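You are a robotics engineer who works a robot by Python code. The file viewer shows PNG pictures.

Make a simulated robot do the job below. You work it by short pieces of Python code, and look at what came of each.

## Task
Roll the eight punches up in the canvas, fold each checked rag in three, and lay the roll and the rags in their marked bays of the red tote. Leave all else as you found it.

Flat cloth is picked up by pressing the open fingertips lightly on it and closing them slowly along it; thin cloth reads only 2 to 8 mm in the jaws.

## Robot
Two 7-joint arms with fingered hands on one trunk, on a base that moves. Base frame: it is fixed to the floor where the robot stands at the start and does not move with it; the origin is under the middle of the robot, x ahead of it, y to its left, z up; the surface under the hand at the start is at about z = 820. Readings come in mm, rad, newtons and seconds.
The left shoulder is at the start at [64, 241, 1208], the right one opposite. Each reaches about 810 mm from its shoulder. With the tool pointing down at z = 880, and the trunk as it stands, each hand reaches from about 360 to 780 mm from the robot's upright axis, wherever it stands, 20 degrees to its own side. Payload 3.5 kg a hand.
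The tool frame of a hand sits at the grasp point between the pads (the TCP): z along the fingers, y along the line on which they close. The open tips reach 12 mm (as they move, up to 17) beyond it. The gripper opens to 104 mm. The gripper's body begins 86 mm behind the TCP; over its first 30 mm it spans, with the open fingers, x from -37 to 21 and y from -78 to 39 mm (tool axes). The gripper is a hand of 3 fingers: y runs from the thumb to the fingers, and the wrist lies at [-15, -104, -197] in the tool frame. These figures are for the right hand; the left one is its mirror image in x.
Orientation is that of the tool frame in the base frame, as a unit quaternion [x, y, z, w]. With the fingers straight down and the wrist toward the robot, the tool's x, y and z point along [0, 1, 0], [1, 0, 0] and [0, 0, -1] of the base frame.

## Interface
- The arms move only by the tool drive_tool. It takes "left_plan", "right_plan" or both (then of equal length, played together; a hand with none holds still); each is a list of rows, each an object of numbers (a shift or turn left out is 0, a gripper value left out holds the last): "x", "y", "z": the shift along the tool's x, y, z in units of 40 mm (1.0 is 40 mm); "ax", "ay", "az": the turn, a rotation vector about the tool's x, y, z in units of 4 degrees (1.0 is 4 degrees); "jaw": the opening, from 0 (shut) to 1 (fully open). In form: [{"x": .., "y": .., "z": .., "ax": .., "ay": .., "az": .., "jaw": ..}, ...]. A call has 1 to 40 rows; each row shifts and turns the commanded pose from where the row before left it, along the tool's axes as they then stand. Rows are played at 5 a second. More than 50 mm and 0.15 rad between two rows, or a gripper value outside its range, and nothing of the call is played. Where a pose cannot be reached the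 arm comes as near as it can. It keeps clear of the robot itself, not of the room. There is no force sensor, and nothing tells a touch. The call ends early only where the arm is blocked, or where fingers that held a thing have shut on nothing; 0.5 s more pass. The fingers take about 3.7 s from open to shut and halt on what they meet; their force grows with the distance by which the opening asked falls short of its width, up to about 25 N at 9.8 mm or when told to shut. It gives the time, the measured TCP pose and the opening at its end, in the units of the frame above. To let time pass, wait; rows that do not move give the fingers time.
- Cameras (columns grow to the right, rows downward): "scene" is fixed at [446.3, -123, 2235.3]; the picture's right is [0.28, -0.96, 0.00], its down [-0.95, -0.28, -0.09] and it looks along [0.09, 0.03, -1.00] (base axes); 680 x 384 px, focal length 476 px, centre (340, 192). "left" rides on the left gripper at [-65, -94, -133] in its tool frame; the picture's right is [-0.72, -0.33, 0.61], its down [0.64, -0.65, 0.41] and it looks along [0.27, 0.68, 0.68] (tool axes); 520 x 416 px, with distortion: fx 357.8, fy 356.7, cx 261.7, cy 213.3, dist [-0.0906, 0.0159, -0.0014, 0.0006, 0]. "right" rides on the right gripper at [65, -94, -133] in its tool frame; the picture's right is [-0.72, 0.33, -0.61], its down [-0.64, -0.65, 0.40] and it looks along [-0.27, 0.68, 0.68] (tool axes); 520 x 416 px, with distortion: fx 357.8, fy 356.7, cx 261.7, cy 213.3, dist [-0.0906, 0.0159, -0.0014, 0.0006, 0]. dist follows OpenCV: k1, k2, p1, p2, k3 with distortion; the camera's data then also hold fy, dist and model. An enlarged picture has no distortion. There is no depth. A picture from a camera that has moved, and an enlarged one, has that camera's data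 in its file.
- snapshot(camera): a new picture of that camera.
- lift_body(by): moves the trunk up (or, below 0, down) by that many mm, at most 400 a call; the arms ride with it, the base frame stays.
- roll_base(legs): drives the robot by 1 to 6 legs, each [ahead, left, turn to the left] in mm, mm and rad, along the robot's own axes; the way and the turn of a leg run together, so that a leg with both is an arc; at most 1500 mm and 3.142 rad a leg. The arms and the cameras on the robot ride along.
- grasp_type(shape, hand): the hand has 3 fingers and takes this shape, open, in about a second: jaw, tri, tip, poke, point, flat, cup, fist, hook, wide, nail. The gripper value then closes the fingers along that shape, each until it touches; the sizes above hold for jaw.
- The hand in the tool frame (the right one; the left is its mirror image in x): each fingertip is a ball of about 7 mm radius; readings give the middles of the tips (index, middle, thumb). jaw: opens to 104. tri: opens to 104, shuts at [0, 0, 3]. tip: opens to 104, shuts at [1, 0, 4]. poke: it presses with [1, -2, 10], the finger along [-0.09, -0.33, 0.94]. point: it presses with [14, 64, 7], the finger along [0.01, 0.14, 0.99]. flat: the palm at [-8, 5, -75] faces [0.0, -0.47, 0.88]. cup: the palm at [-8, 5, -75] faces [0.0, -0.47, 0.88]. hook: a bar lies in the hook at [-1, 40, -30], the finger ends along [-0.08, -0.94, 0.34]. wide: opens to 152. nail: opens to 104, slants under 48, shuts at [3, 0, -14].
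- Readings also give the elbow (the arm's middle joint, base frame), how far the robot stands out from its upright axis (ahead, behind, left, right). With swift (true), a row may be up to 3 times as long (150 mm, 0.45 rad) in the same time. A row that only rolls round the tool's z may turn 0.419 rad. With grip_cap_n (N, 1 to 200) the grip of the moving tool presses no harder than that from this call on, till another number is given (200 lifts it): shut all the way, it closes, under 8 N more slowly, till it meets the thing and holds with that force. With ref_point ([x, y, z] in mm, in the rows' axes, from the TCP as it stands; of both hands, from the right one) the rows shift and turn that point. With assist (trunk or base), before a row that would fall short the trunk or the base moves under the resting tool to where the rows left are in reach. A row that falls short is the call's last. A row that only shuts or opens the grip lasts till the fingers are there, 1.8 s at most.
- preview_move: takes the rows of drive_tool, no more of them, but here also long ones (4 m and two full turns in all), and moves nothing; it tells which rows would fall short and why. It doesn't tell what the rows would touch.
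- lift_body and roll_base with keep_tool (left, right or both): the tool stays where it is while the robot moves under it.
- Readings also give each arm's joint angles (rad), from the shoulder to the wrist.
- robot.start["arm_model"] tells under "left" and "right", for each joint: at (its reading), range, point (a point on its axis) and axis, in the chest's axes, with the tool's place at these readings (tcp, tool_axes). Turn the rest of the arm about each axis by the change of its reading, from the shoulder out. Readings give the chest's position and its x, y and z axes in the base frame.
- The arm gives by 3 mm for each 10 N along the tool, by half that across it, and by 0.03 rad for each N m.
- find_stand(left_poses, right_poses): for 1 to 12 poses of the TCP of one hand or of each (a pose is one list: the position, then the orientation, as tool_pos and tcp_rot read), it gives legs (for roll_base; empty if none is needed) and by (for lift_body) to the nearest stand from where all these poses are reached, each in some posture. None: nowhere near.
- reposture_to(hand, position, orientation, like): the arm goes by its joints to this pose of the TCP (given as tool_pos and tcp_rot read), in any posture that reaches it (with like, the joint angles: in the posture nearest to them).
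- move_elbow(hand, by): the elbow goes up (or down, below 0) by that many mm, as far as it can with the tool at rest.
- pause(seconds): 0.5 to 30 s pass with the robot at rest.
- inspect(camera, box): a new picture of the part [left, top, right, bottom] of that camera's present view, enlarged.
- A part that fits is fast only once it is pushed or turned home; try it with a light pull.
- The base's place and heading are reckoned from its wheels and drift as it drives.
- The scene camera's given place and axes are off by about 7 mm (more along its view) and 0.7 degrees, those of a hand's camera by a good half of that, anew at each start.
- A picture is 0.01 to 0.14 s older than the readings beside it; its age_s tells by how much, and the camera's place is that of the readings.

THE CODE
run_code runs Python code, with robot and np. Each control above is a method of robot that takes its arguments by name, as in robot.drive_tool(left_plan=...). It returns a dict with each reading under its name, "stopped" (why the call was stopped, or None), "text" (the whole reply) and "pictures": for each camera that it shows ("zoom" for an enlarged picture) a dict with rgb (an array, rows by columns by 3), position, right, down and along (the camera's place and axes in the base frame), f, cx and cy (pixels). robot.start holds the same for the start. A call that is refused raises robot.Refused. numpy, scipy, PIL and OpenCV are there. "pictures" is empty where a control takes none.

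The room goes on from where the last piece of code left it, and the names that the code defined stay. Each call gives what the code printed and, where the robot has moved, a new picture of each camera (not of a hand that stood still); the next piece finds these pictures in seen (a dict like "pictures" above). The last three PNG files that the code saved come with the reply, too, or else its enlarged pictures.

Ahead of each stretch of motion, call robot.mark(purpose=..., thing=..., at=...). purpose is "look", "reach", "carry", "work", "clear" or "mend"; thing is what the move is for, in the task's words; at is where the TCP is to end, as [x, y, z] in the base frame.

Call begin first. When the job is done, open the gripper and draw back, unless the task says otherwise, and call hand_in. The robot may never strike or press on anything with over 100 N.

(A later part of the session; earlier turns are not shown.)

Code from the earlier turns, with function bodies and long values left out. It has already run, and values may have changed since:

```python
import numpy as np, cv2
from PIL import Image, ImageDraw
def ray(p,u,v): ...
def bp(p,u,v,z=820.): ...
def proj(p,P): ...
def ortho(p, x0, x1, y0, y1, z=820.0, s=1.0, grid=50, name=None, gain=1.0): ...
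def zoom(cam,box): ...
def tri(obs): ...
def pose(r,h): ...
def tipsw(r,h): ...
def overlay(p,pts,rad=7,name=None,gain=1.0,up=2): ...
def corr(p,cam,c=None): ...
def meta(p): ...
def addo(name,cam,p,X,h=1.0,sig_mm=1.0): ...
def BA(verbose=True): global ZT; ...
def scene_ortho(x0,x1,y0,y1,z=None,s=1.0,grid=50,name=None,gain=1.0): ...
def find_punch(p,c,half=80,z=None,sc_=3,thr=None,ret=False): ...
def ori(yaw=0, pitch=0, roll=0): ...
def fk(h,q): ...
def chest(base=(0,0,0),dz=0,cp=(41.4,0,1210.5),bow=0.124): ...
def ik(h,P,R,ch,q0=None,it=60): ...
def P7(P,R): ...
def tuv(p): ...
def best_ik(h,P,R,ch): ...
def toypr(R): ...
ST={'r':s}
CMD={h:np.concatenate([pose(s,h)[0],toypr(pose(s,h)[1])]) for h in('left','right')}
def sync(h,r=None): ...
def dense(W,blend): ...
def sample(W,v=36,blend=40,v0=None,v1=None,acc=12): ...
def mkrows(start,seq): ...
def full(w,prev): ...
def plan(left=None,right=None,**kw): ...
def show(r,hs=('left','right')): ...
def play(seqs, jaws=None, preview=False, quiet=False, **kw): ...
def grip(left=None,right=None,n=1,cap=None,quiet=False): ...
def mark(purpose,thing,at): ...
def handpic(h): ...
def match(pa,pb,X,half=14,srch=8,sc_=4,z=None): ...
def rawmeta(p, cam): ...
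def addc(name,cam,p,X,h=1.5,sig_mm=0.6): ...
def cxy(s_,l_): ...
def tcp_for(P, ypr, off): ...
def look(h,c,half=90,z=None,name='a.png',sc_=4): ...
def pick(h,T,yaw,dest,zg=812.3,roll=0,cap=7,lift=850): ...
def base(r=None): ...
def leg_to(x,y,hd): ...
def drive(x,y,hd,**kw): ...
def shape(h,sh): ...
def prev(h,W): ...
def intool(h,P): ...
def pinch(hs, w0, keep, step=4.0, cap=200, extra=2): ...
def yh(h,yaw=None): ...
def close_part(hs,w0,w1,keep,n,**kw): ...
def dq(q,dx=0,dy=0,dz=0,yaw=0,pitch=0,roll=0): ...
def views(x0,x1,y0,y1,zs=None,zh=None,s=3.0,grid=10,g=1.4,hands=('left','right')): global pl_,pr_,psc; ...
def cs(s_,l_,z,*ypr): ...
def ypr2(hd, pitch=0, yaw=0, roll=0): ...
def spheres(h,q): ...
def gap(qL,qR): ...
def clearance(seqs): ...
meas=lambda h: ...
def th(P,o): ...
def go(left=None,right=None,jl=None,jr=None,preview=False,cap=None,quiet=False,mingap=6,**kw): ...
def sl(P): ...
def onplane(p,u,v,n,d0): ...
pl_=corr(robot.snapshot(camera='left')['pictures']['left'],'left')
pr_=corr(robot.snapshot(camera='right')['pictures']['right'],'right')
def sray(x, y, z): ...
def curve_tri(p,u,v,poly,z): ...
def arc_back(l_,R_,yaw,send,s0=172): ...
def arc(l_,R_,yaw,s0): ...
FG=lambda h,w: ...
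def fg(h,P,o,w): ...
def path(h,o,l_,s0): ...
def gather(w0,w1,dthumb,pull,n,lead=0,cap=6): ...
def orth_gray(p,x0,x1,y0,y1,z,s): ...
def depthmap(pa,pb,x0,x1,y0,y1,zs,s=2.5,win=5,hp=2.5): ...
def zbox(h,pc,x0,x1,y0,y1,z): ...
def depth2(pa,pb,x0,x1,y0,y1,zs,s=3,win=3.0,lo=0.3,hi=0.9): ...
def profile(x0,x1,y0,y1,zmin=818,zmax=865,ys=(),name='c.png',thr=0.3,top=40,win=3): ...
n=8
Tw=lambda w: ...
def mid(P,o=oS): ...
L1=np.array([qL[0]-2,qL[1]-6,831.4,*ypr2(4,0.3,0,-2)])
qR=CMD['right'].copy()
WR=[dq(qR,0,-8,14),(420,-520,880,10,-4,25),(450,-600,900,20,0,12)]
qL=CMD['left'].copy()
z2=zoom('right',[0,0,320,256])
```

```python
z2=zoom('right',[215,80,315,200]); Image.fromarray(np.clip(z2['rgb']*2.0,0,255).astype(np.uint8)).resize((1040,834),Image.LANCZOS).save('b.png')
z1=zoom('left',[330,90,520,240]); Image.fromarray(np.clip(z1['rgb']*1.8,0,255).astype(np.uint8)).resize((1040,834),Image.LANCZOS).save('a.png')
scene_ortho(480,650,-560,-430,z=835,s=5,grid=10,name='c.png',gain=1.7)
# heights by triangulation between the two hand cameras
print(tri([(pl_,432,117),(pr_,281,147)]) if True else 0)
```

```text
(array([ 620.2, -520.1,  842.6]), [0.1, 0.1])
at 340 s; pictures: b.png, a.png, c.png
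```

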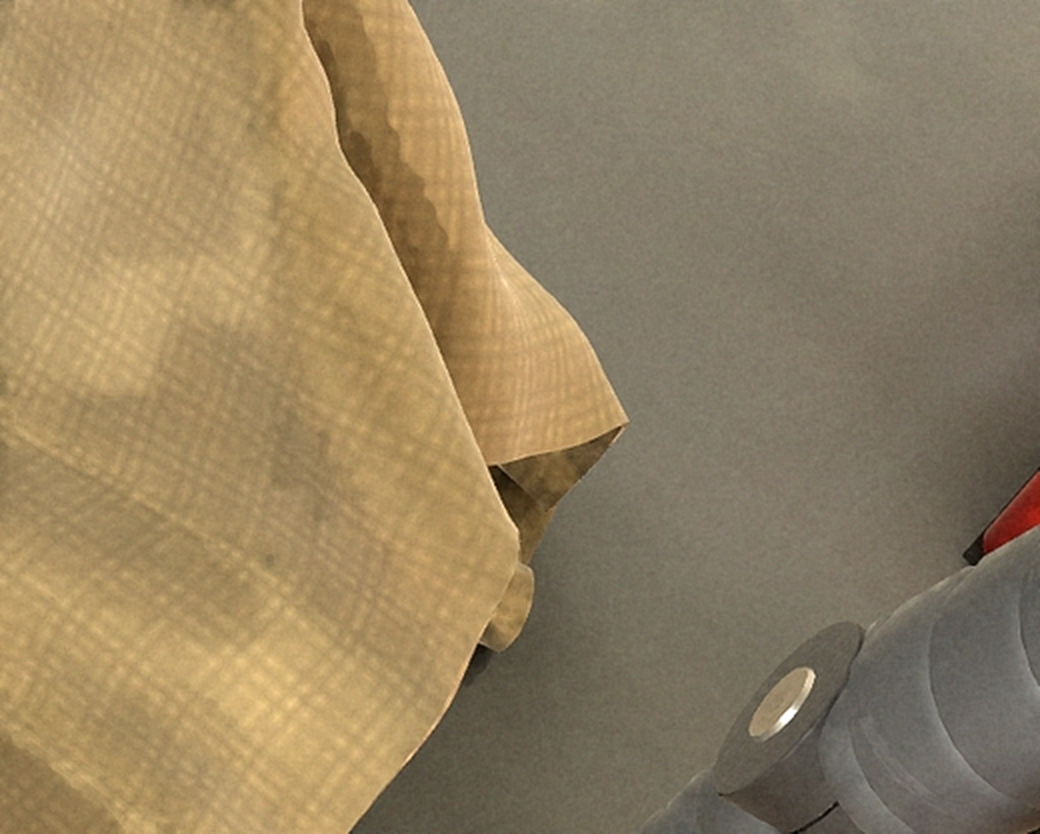

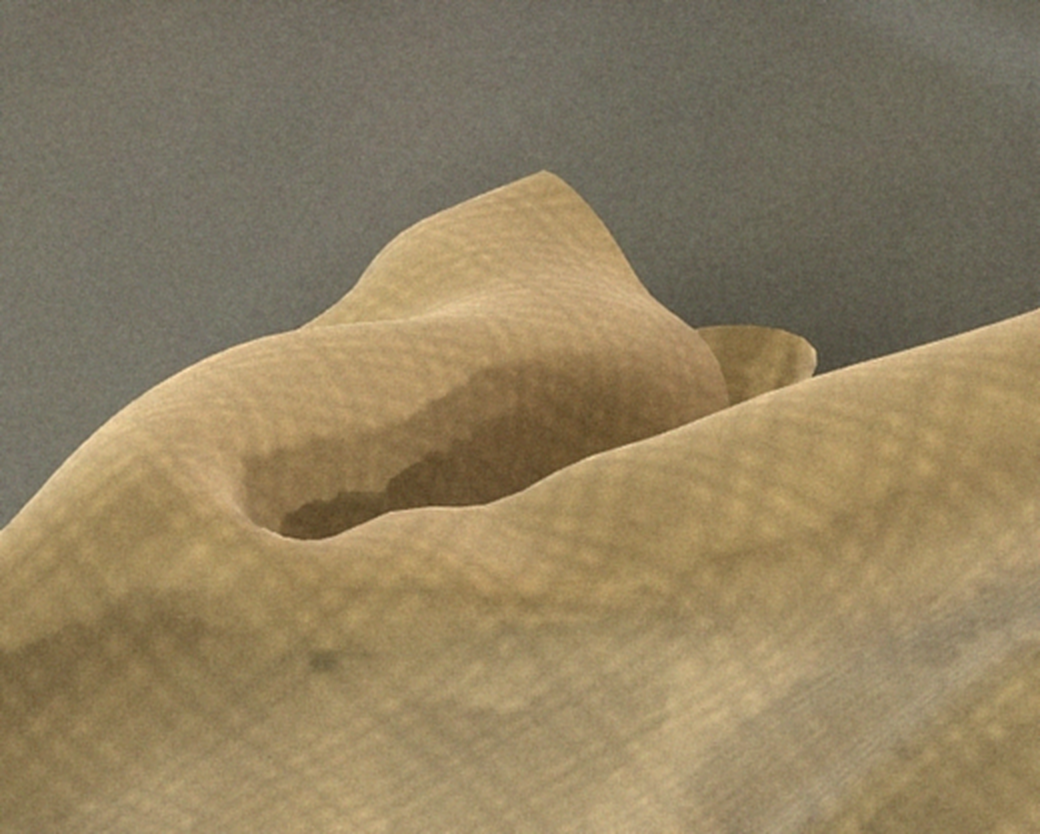

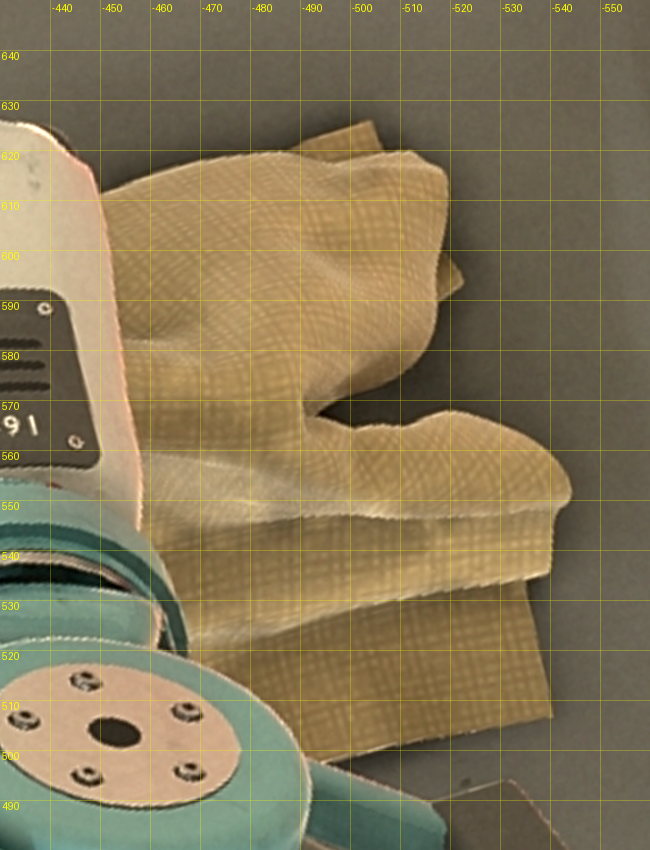

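```python
qL=CMD['left'].copy()
for dl in ((0,0),(-5,-6),(0,-10)):
  q1=dq(qL,0,0,0,dl[0],0,dl[1])
  for yw in (22,30,38):
    print(dl,yw,[(rr,gap(q1,np.array([596,-500,835,yw,0,rr]))[0],gap(q1,np.array([585,-503,868,yw,0,rr]))[0]) for rr in (6,12,18)])
```

```text
(0, 0) 22 [(6, np.float64(-4.4), np.float64(-26.6)), (12, np.float64(0.4), np.float64(-12.3)), (18, np.float64(10.7), np.float64(2.9))]
(0, 0) 30 [(6, np.float64(2.6), np.float64(-11.7)), (12, np.float64(10.6), np.float64(1.7)), (18, np.float64(22.4), np.float64(16.2))]
(0, 0) 38 [(6, np.float64(13.2), np.float64(3.1)), (12, np.float64(22.5), np.float64(15.6)), (18, np.float64(34.8), np.float64(29.5))]
(-5, -6) 22 [(6, np.float64(13.0), np.float64(-3.2)), (12, np.float64(21.5), np.float64(10.7)), (18, np.float64(33.4), np.float64(25.6))]
(-5, -6) 30 [(6, np.float64(23.4), np.float64(11.4)), (12, np.float64(33.2), np.float64(24.7)), (18, np.float64(45.6), np.float64(39.1))]
(-5, -6) 38 [(6, np.float64(35.6), np.float64(26.2)), (12, np.float64(45.8), np.float64(38.7)), (18, np.float64(58.2), np.float64(52.4))]
(0, -10) 22 [(6, np.float64(15.4), np.float64(-1.2)), (12, np.float64(23.5), np.float64(12.1)), (18, np.float64(34.9), np.float64(26.7))]
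(0, -10) 30 [(6, np.float64(25.8), np.float64(13.4)), (12, np.float64(35.0), np.float64(26.0)), (18, np.float64(47.1), np.float64(40.1))]
(0, -10) 38 [(6, np.float64(37.9), np.float64(28.1)), (12, np.float64(47.5), np.float64(40.0)), (18, np.float64(59.5), np.float64(53.3))]
at 340 s; pictures: none, as the robot has not moved
```

```python
qL=CMD['left'].copy()
L1=dq(qL,0,0,-2,-3,0,-7)
HR=np.array([601,-499,878,26,0,9])
WL=[dq(qL,0,0,-2,-3,0,-7),L1]; WR=[(545,-560,900,25,0,11),HR]
seqs=plan(WL,WR,v=28,blend=25); print(clearance(seqs))
mark('reach','canvas roll',dq(HR,0,0,-42))
go(WL,WR,jr=52,v=28,blend=25)
views(480,680,-580,-400,zs=838,zh=838,s=4,hands=())
Image.fromarray(np.clip(pl_['rgb']*1.5,0,255).astype(np.uint8)).resize((1040,832)).save('a.png'); Image.fromarray(np.clip(pr_['rgb']*1.7,0,255).astype(np.uint8)).resize((1040,832)).save('b.png')
print(tipsw(ST['r'],'right'))
```

```text
((np.float64(10.3), (np.int64(0), np.int64(0))), 8, 9)
L t 342.4 pos [ 570.8 -408.6  870.8] ypr [ 1.2  0.4 -8.8] err [ 0.8  0.4 -0.6] w 0.0 el [363.0, -128.0, 1171.0] q [1.59, 0.28, -1.94, 1.63, 0.72, -0.98, 1.7]
R t 342.4 pos [ 601.9 -498.7  878.2] ypr [26.3 -0.2  9. ] err [0.9 0.3 0.2] w 50.8 el [351.0, -798.0, 1028.0] q [0.9, 0.51, -0.9, 1.66, 0.71, -1.16, 0.57]
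[ 477.6 -453.4 1010.9] [ 495.1 -501.5 1024.4]
[[ 628.8 -478.   875. ]
 [ 636.4 -493.7  872.8]
 [ 571.8 -514.6  874.7]]
at 342 s; pictures: scene, right, left, c.png, a.png, b.png
```

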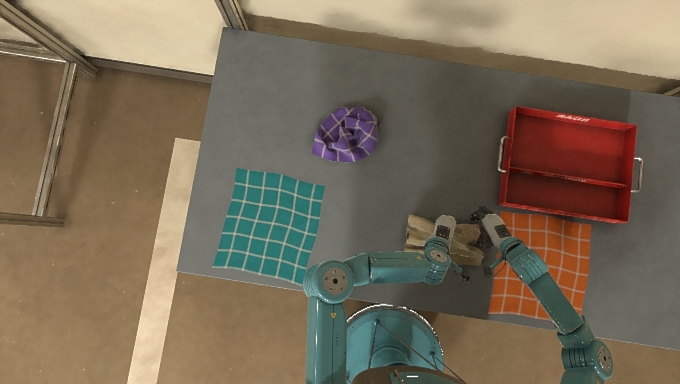

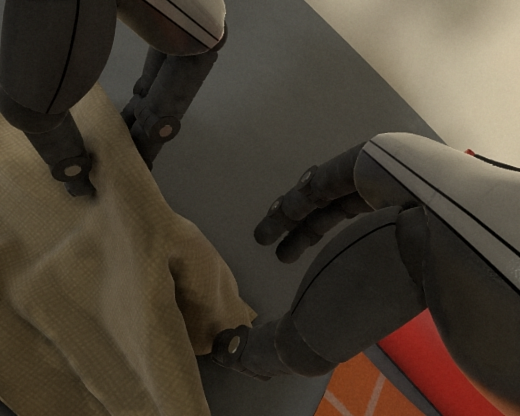

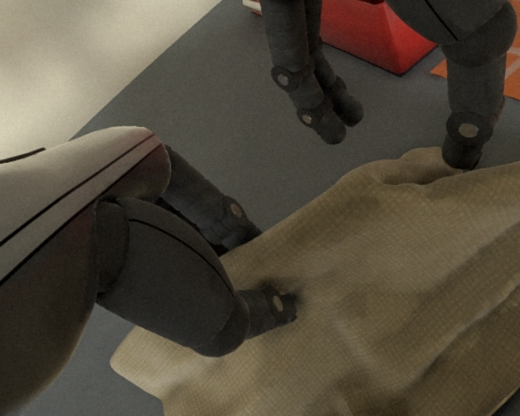

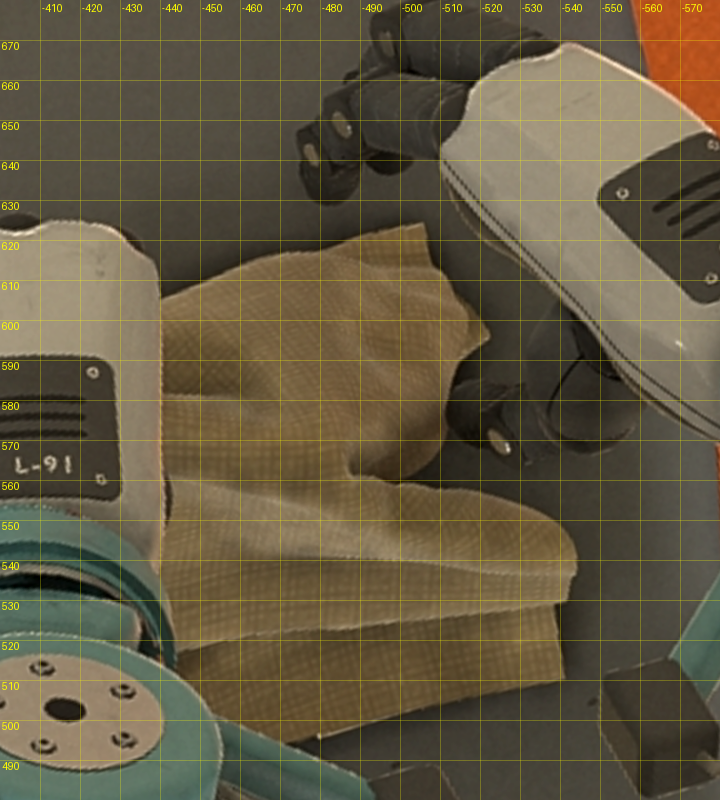

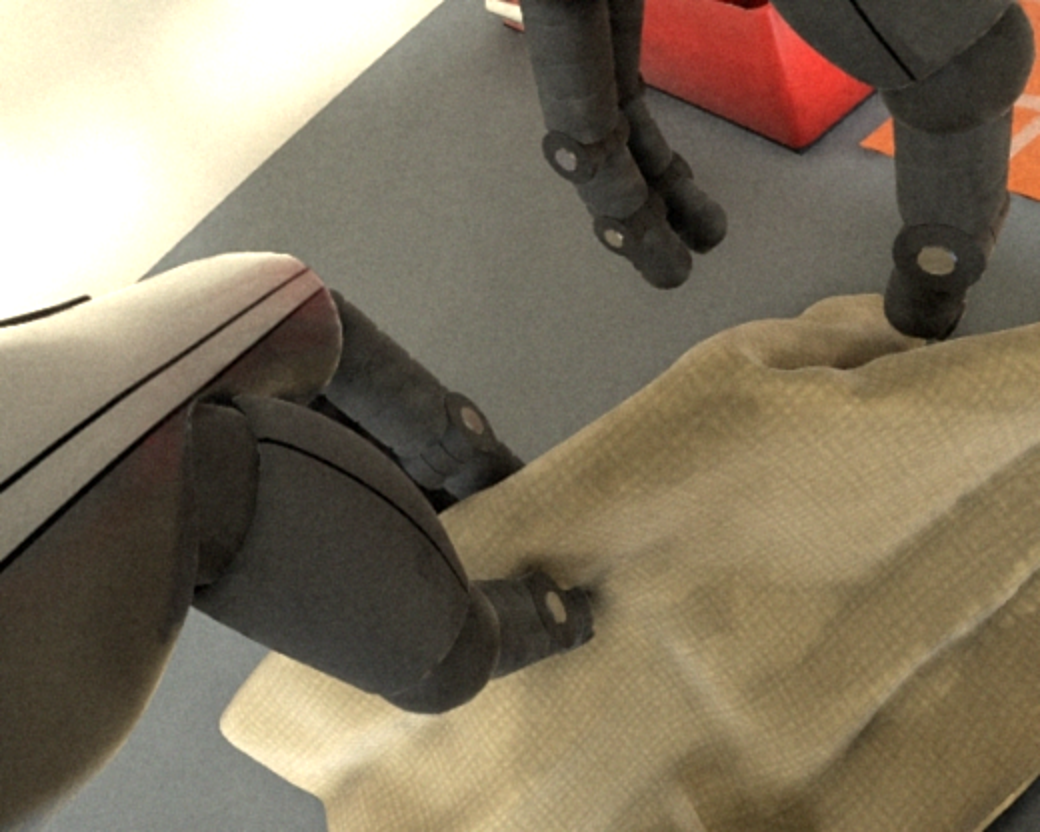

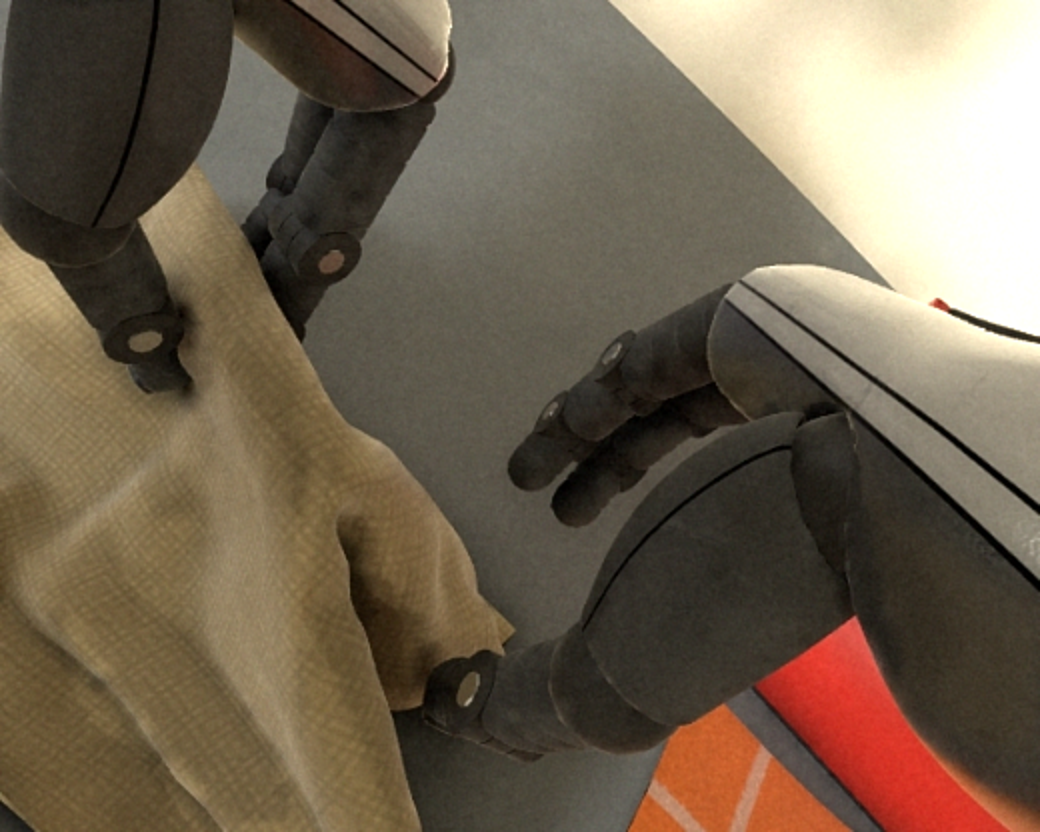

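```python
GR=np.array([596,-498,833,15,0,8])
WR=[(597,-499,856,18,0,9),GR]
seqs=plan(None,WR,v=10,blend=8); print(clearance(seqs))
go(None,WR,jr=58,v=10,blend=8)
n=8; qR=CMD['right'].copy()
play({'right':np.array([dq(qR,-3*k/n,2*k/n,3*k/n) for k in range(1,n+1)])},{'right':{k:58-(58-20)*(k+1)/n for k in range(n)}},grip_cap_n=25)
grip(right=0,n=2,cap=25)
views(480,680,-580,-400,zs=838,zh=838,s=4,hands=())
Image.fromarray(np.clip(pl_['rgb']*1.5,0,255).astype(np.uint8)).resize((1040,832)).save('a.png'); Image.fromarray(np.clip(pr_['rgb']*1.7,0,255).astype(np.uint8)).resize((1040,832)).save('b.png')
print(ST['r']['right_fingertips'])
```

```text
((np.float64(-1.1), (np.int64(0), np.int64(0))), 3, 7)
Traceback (most recent call last):
  File "code131", line 4, in <module>
    go(None,WR,jr=58,v=10,blend=8)
    ~~^^^^^^^^^^^^^^^^^^^^^^^^^^^^
  File "code63", line 7, in go
    if g<mingap and g<g0: raise RuntimeError(f'hands too close: {g} spheres {ij} row {k}/{n}')
                          ^^^^^^^^^^^^^^^^^^^^^^^^^^^^^^^^^^^^^^^^^^^^^^^^^^^^^^^^^^^^^^^^^^^^
RuntimeError: hands too close: -1.1 spheres (np.int64(0), np.int64(0)) row 3/7
at 342 s; pictures: none, as the robot has not moved
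```

```python
GR=np.array([595,-496,833.5,22,0,12])
WR=[(597,-498,856,25,0,12),GR]
seqs=plan(None,WR,v=10,blend=8); print(clearance(seqs))
go(None,WR,jr=58,v=10,blend=8)
n=8; qR=CMD['right'].copy()
play({'right':np.array([dq(qR,-3*k/n,0,3*k/n) for k in range(1,n+1)])},{'right':{k:58-(58-20)*(k+1)/n for k in range(n)}},grip_cap_n=25)
grip(right=0,n=2,cap=25)
views(480,680,-580,-400,zs=838,zh=838,s=4,hands=())
Image.fromarray(np.clip(pl_['rgb']*1.5,0,255).astype(np.uint8)).resize((1040,832)).save('a.png'); Image.fromarray(np.clip(pr_['rgb']*1.7,0,255).astype(np.uint8)).resize((1040,832)).save('b.png')
print(ST['r']['right_fingertips'])
```

```text
((np.float64(11.2), (np.int64(0), np.int64(0))), 0, 5)
R t 343.9 pos [ 596.7 -496.4  834.4] ypr [22.   0.4 12. ] err [ 1.7 -0.4  0.9] w 58.0 el [335.0, -797.0, 1008.0] q [0.82, 0.5, -0.92, 1.61, 0.63, -1.04, 0.65]
R t 346.8 pos [ 593.9 -496.5  836.6] ypr [21.9  0.2 12. ] err [ 1.9 -0.5  0.1] w 16.0 el [334.0, -798.0, 1008.0] q [0.82, 0.5, -0.92, 1.63, 0.63, -1.06, 0.66]
R t 347.9 pos [ 593.8 -496.2  836.8] ypr [21.9  0.2 12. ] err [ 1.8 -0.2  0.3] w 5.4 el [334.0, -798.0, 1008.0] q [0.82, 0.5, -0.92, 1.63, 0.63, -1.06, 0.66]
[ 477.6 -453.4 1010.9] [ 488.7 -498.2  984.6]
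[[3.4, 9.2, 3.4], [-11.5, 7.0, 2.1], [-1.6, -4.8, 1.4]]
at 348 s; pictures: scene, right, c.png, a.png, b.png
```

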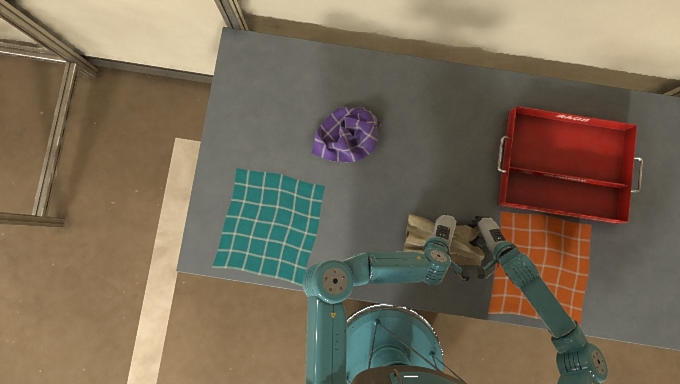

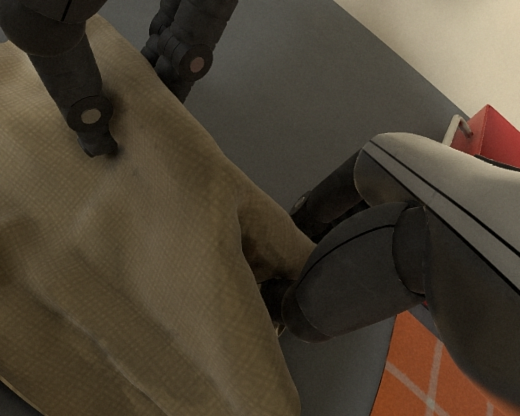

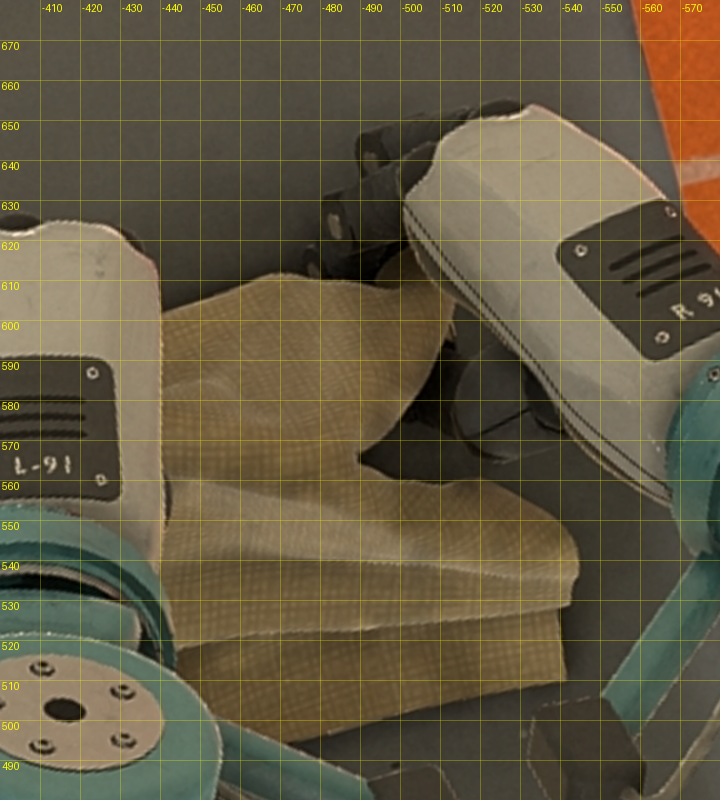

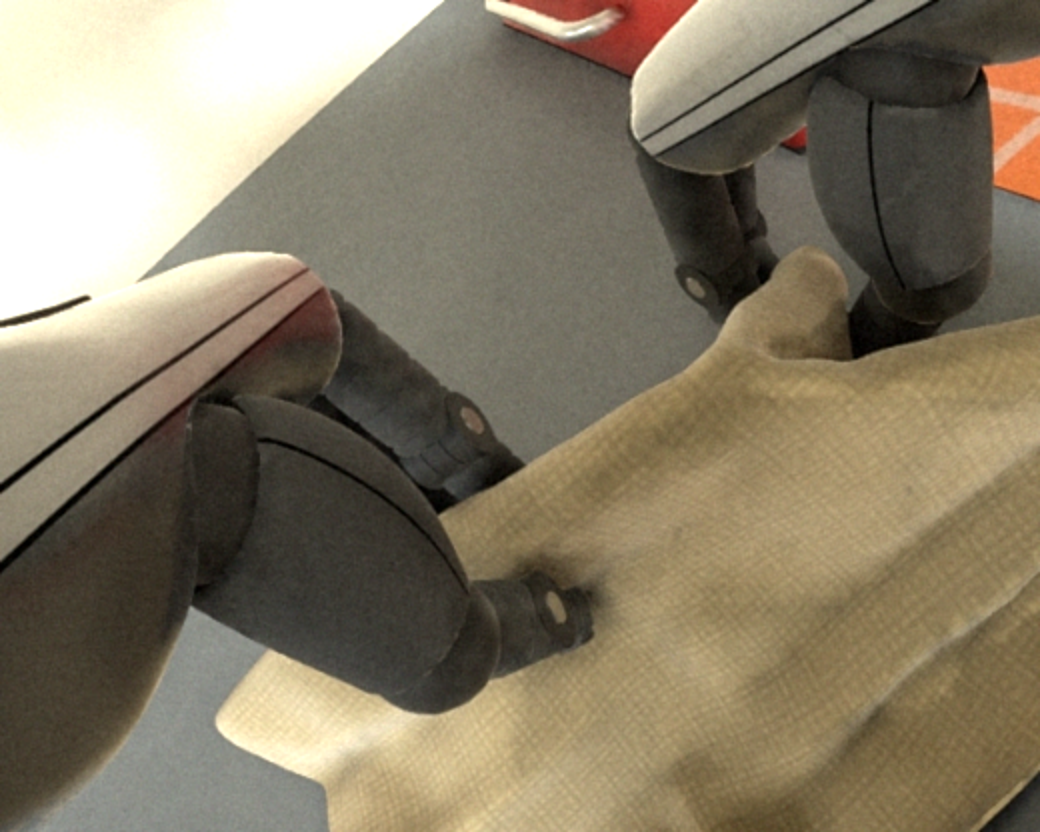

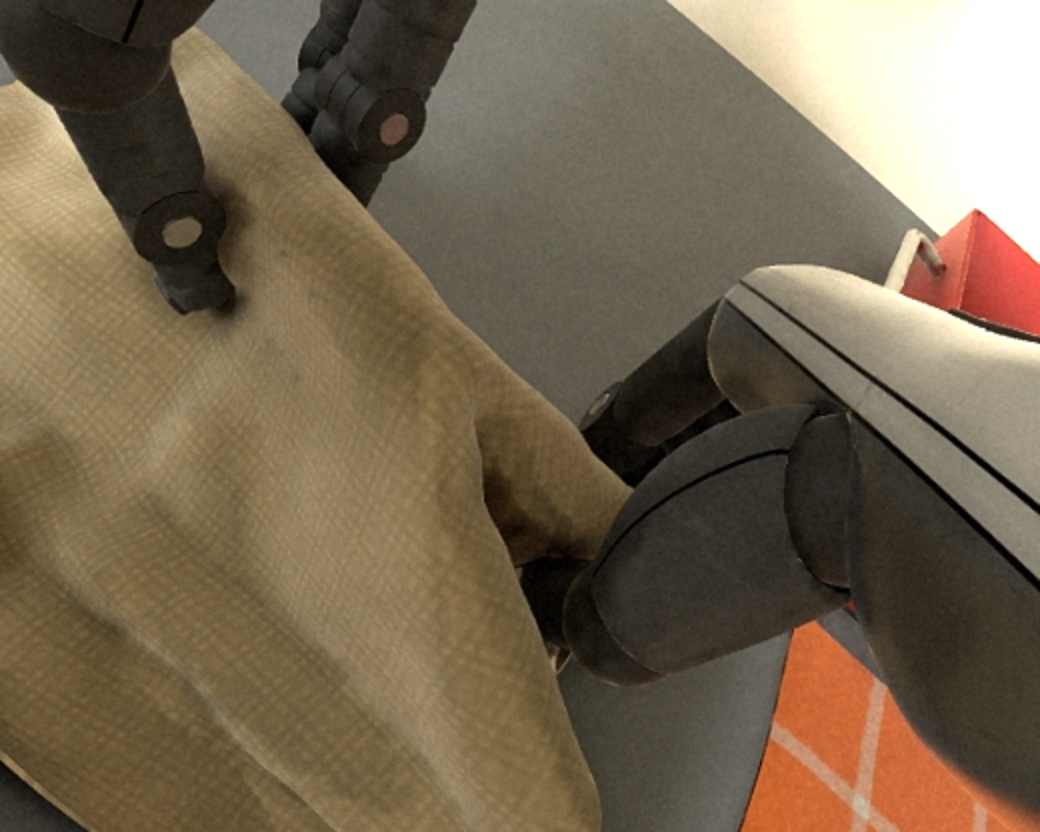

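```python
qL=CMD['left'].copy(); qR=CMD['right'].copy()
WL=[dq(qL,2,0,3,0,0,-3),dq(qL,12,0,30,0,0,-4)]
WR=[dq(qR,-6,0,24,7,0,3),dq(qR,2,0,53,8,0,3)]
seqs=plan(WL,WR,v=6,blend=10); print(clearance(seqs))
mark('work','canvas roll',WL[-1])
go(WL,WR,v=6,blend=10,v0=4)
views(440,680,-580,-280,zs=870,zh=838,s=3,hands=())
Image.fromarray(np.clip(pl_['rgb']*1.5,0,255).astype(np.uint8)).resize((1040,832)).save('a.png'); Image.fromarray(np.clip(pr_['rgb']*1.7,0,255).astype(np.uint8)).resize((1040,832)).save('b.png')
print(ST['r']['left_fingertips'],ST['r']['right_fingertips'])
```

```text
((np.float64(16.0), (np.int64(0), np.int64(0))), 0, 11)
L t 350.9 pos [ 582.6 -408.5  902.2] ypr [  1.1   0.2 -13. ] err [0.6 0.5 0.8] w 0.0 el [361.0, -115.0, 1185.0] q [1.65, 0.32, -1.9, 1.64, 0.79, -0.92, 1.67]
R t 350.9 pos [ 595.8 -495.6  889.6] ypr [29.9  0.2 14.8] err [1.8 0.4 0.1] w 4.2 el [350.0, -809.0, 1032.0] q [0.91, 0.55, -0.88, 1.65, 0.88, -1.1, 0.48]
[ 489.8 -442.6 1045.6] [ 495.9 -518.7 1039.1]
[[-5.7, 1.1, 3.3], [12.5, -0.1, 2.7], [2.4, -11.9, 2.6]] [[1.7, 9.2, 3.4], [-11.1, 6.1, 2.9], [-1.6, -4.8, 1.4]]
at 351 s; pictures: scene, right, left, c.png, a.png, b.png
```

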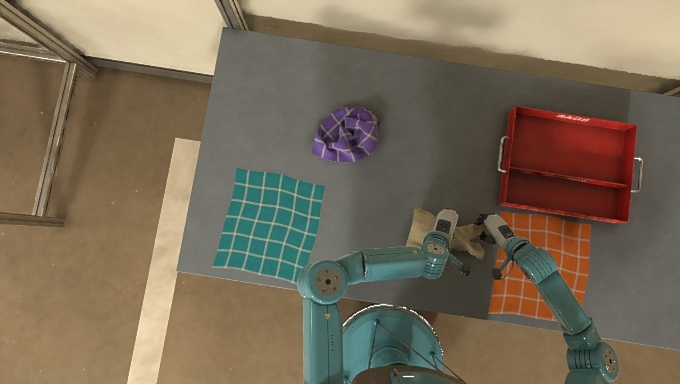

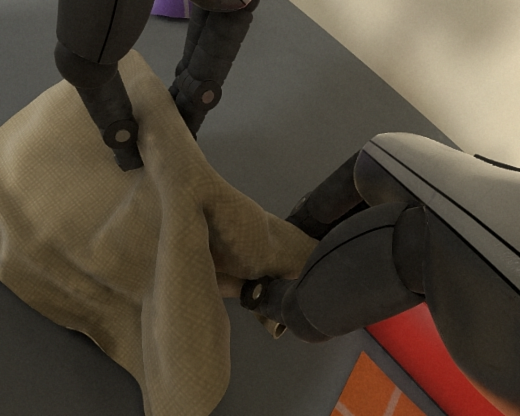

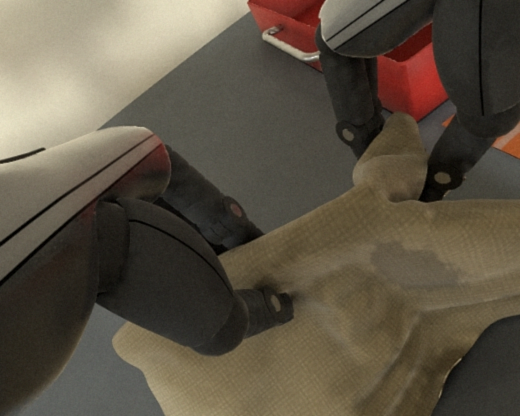

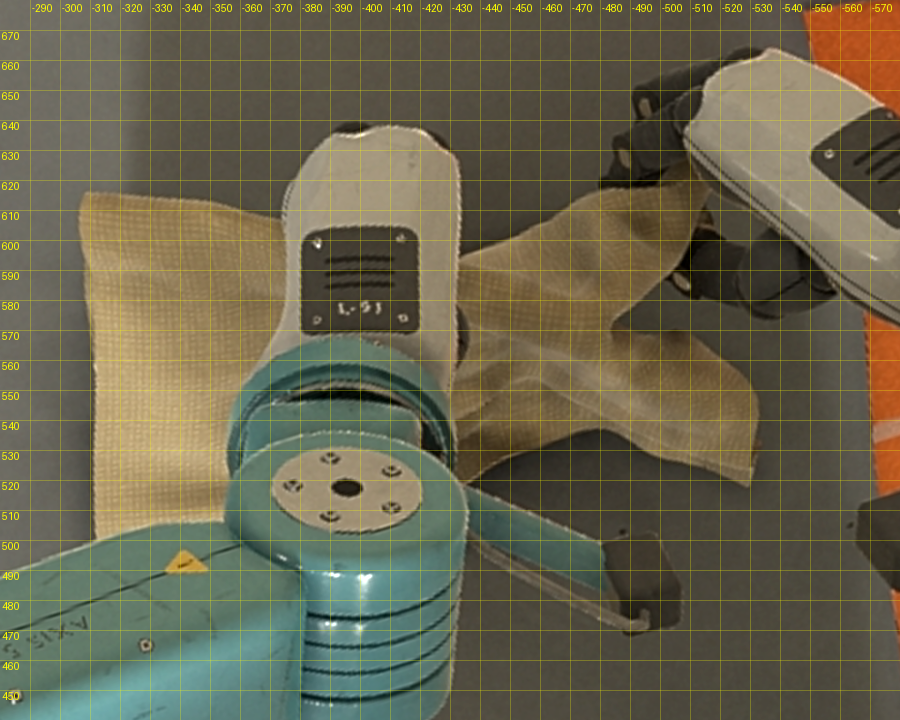

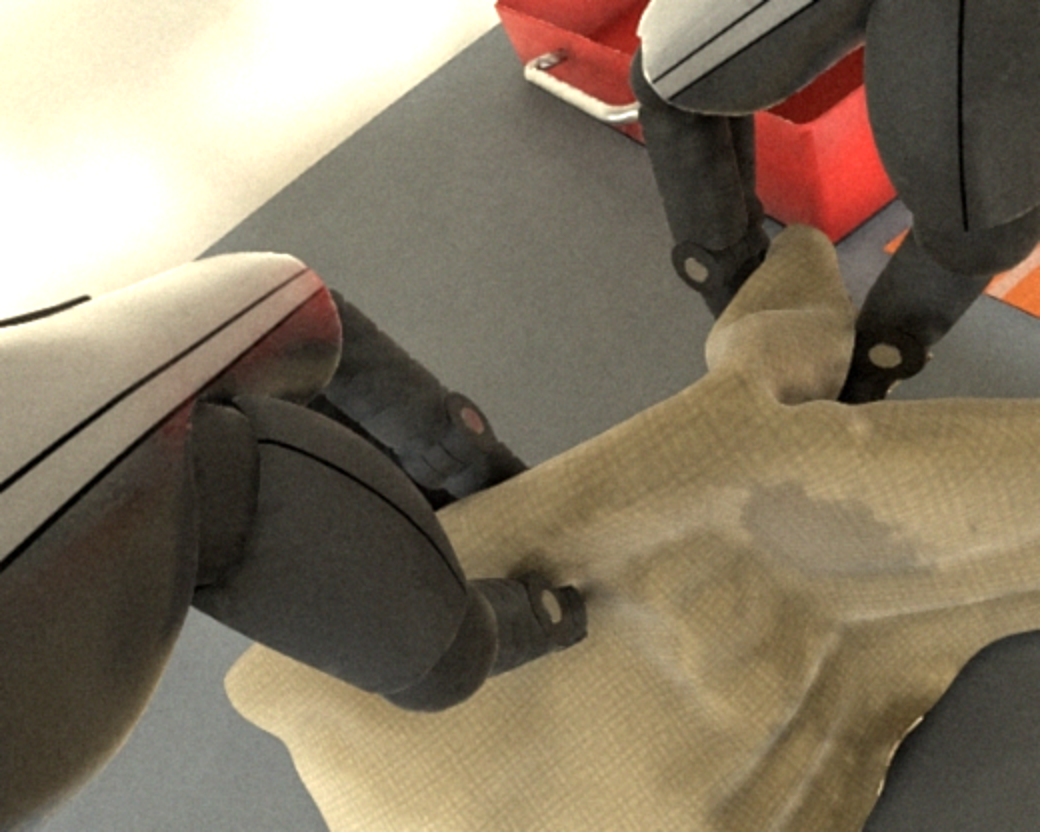

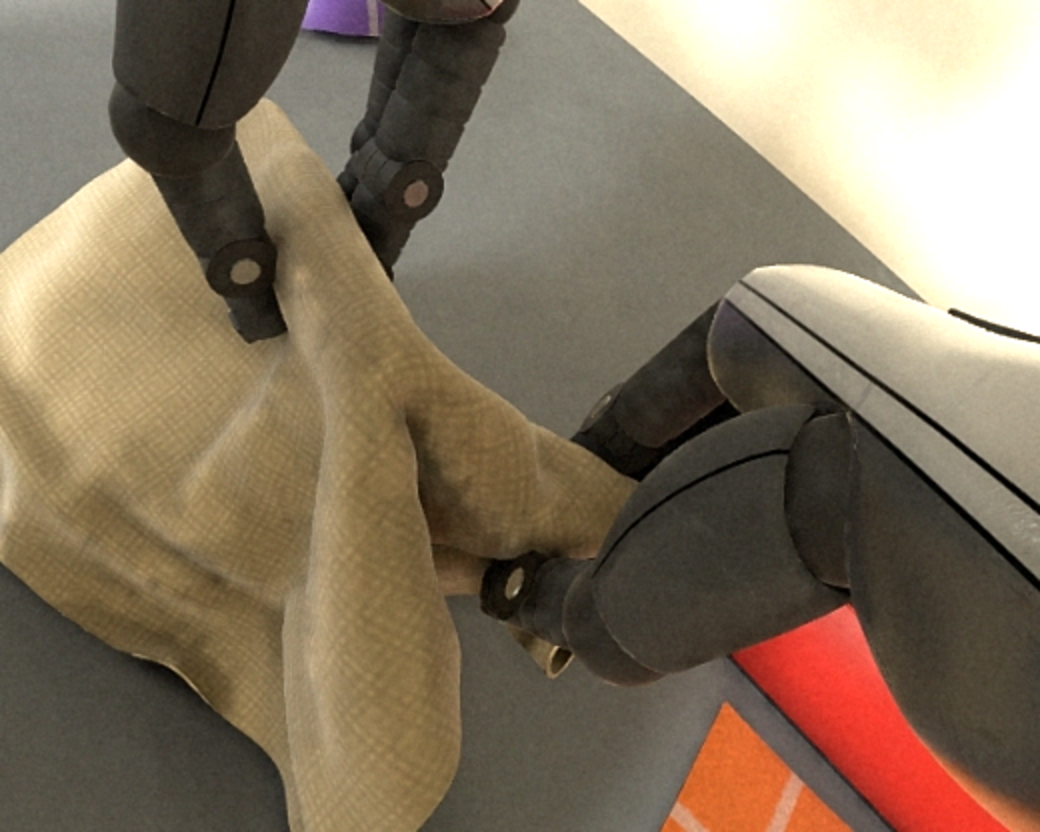

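```python
z=zoom('scene',[380,185,500,285]); Image.fromarray(np.clip(z['rgb']*1.4,0,255).astype(np.uint8)).resize((1080,900),Image.LANCZOS).save('c.png')
z2=zoom('right',[0,30,300,416]); Image.fromarray(np.clip(z2['rgb']*1.7,0,255).astype(np.uint8)).resize((1040,834),Image.LANCZOS).save('b.png')
print(z['rgb'].shape, z2['rgb'].shape)
# lower edge of the tail: rays
for uv in ((2,280),(80,330),(140,385)):
    print(uv,[np.round(bp(pr_,*uv,z_),0) for z_ in (822,840,860)])
print([np.round(bp(pl_,*uv,822),0) for uv in ((442,395),(470,340),(505,318),(113,342),(165,414))])
```

```text
(384, 680, 3) (417, 520, 3)
(2, 280) [array([ 501., -409.,  822.]), array([ 501., -418.,  840.]), array([ 500., -428.,  860.])]
(80, 330) [array([ 525., -455.,  822.]), array([ 523., -461.,  840.]), array([ 520., -466.,  860.])]
(140, 385) [array([ 539., -499.,  822.]), array([ 535., -501.,  840.]), array([ 531., -502.,  860.])]
[array([ 520., -450.,  822.]), array([ 536., -480.,  822.]), array([ 537., -502.,  822.]), array([ 665., -236.,  822.]), array([ 585., -280.,  822.])]
at 353 s; pictures: c.png, b.png
```

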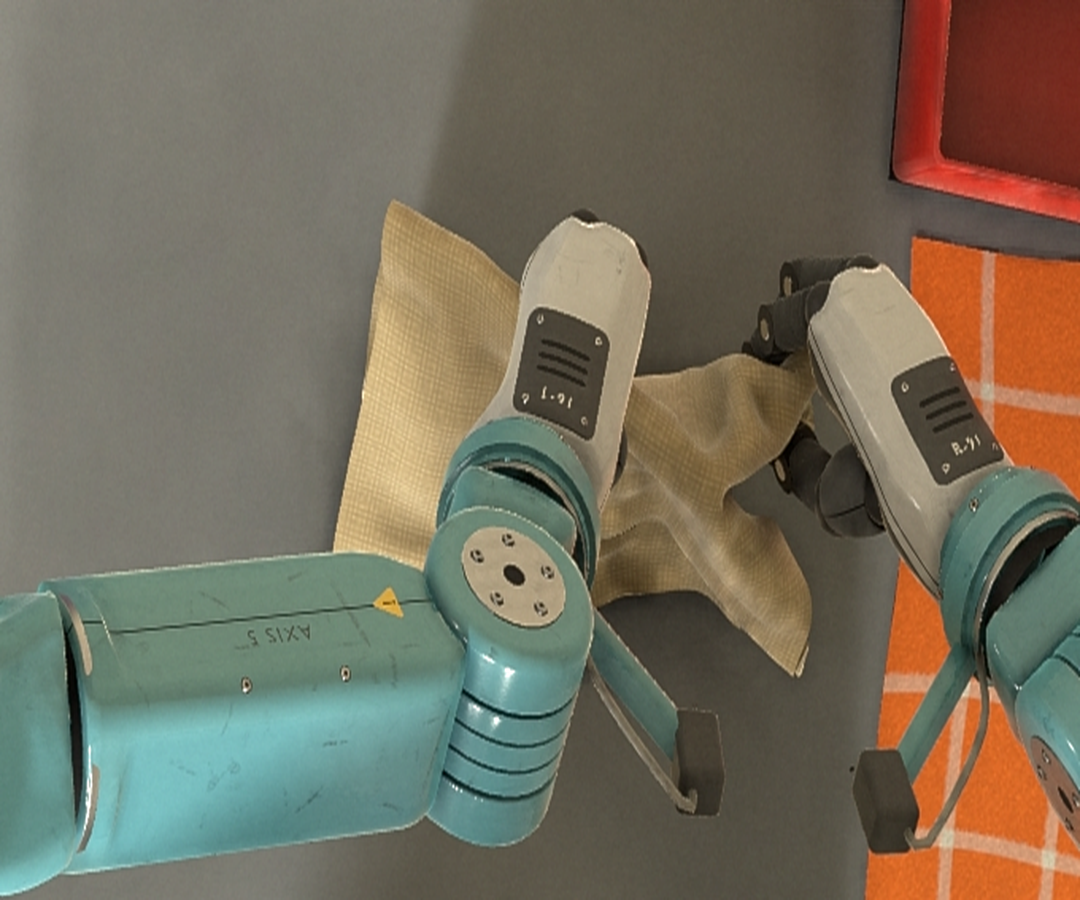

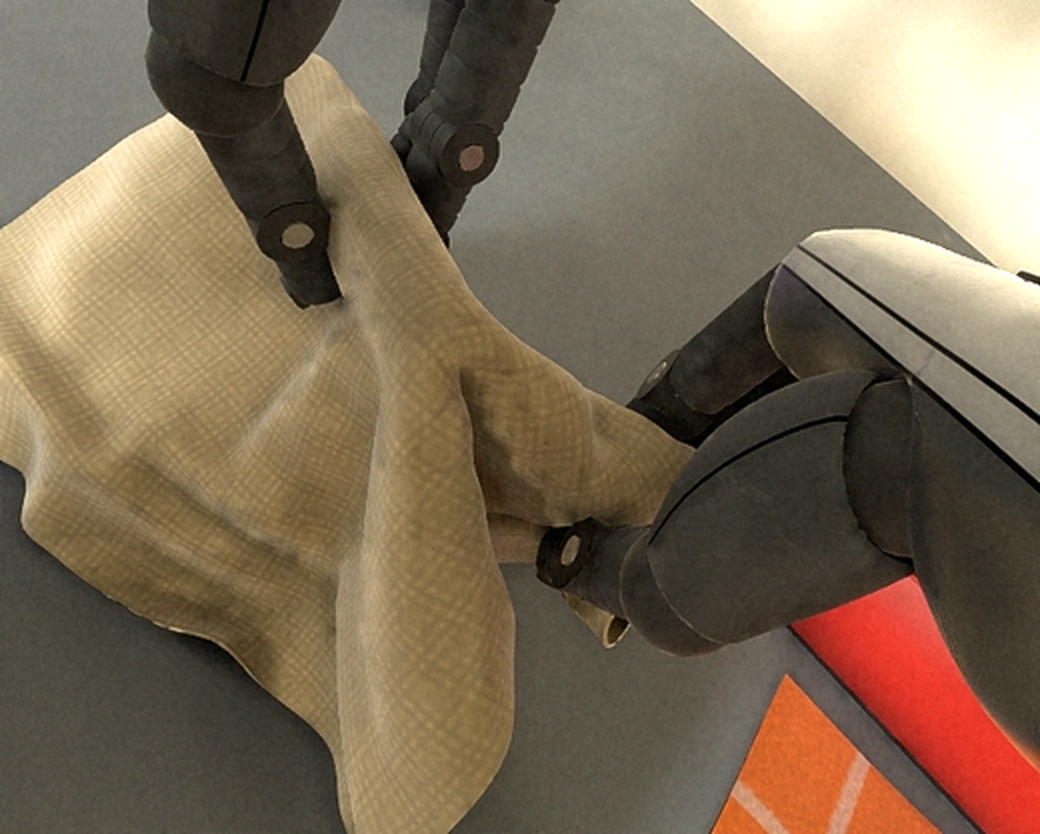

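```python
qL=CMD['left'].copy(); qR=CMD['right'].copy()
WL=[dq(qL,8,0,-15),dq(qL,26,0,-52,0,0,3)]
WR=[dq(qR,8,-2,-30),dq(qR,22,-8,-52,0,0,-3)]
seqs=plan(WL,WR,v=7,blend=10); print(clearance(seqs))
mark('mend','canvas roll',WL[-1])
go(WL,WR,v=7,blend=10,v0=4,quiet=True)
grip(left=50,right=46,n=1,quiet=True)
qL=CMD['left'].copy(); qR=CMD['right'].copy()
WL=[dq(qL,0,0,40),(520,-260,920,*ypr2(7,0,-12,-4))]; WR=[dq(qR,0,-8,45),(520,-570,920,*ypr2(7,0,14,4))]
mark('clear','canvas',WL[-1])
go(WL,WR,v=30,blend=20)
views(380,680,-600,-240,zs=832,zh=830,s=2.5,hands=())
Image.fromarray(np.clip(pl_['rgb']*1.5,0,255).astype(np.uint8)).resize((1040,832)).save('a.png'); Image.fromarray(np.clip(pr_['rgb']*1.7,0,255).astype(np.uint8)).resize((1040,832)).save('b.png')
```

```text
((np.float64(27.1), (np.int64(0), np.int64(0))), 10, 11)
L t 359.2 pos [ 521.3 -259.7  920.8] ypr [-4.8  0.8 -3.7] err [1.3 0.3 0.8] w 51.0 el [286.0, 1.0, 1222.0] q [1.8, 0.78, -2.04, 2.04, 0.76, -0.91, 1.45]
R t 359.2 pos [ 521.9 -570.1  920. ] ypr [21.1  1.1  3.9] err [ 1.9 -0.1  0. ] w 45.8 el [309.0, -878.0, 1045.0] q [0.8, 0.8, -0.86, 2.18, 0.63, -1.36, 0.83]
[ 421.9 -306.5 1056. ] [ 407.5 -552.2 1059.4]
at 359 s; pictures: scene, right, left, c.png, a.png, b.png
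```

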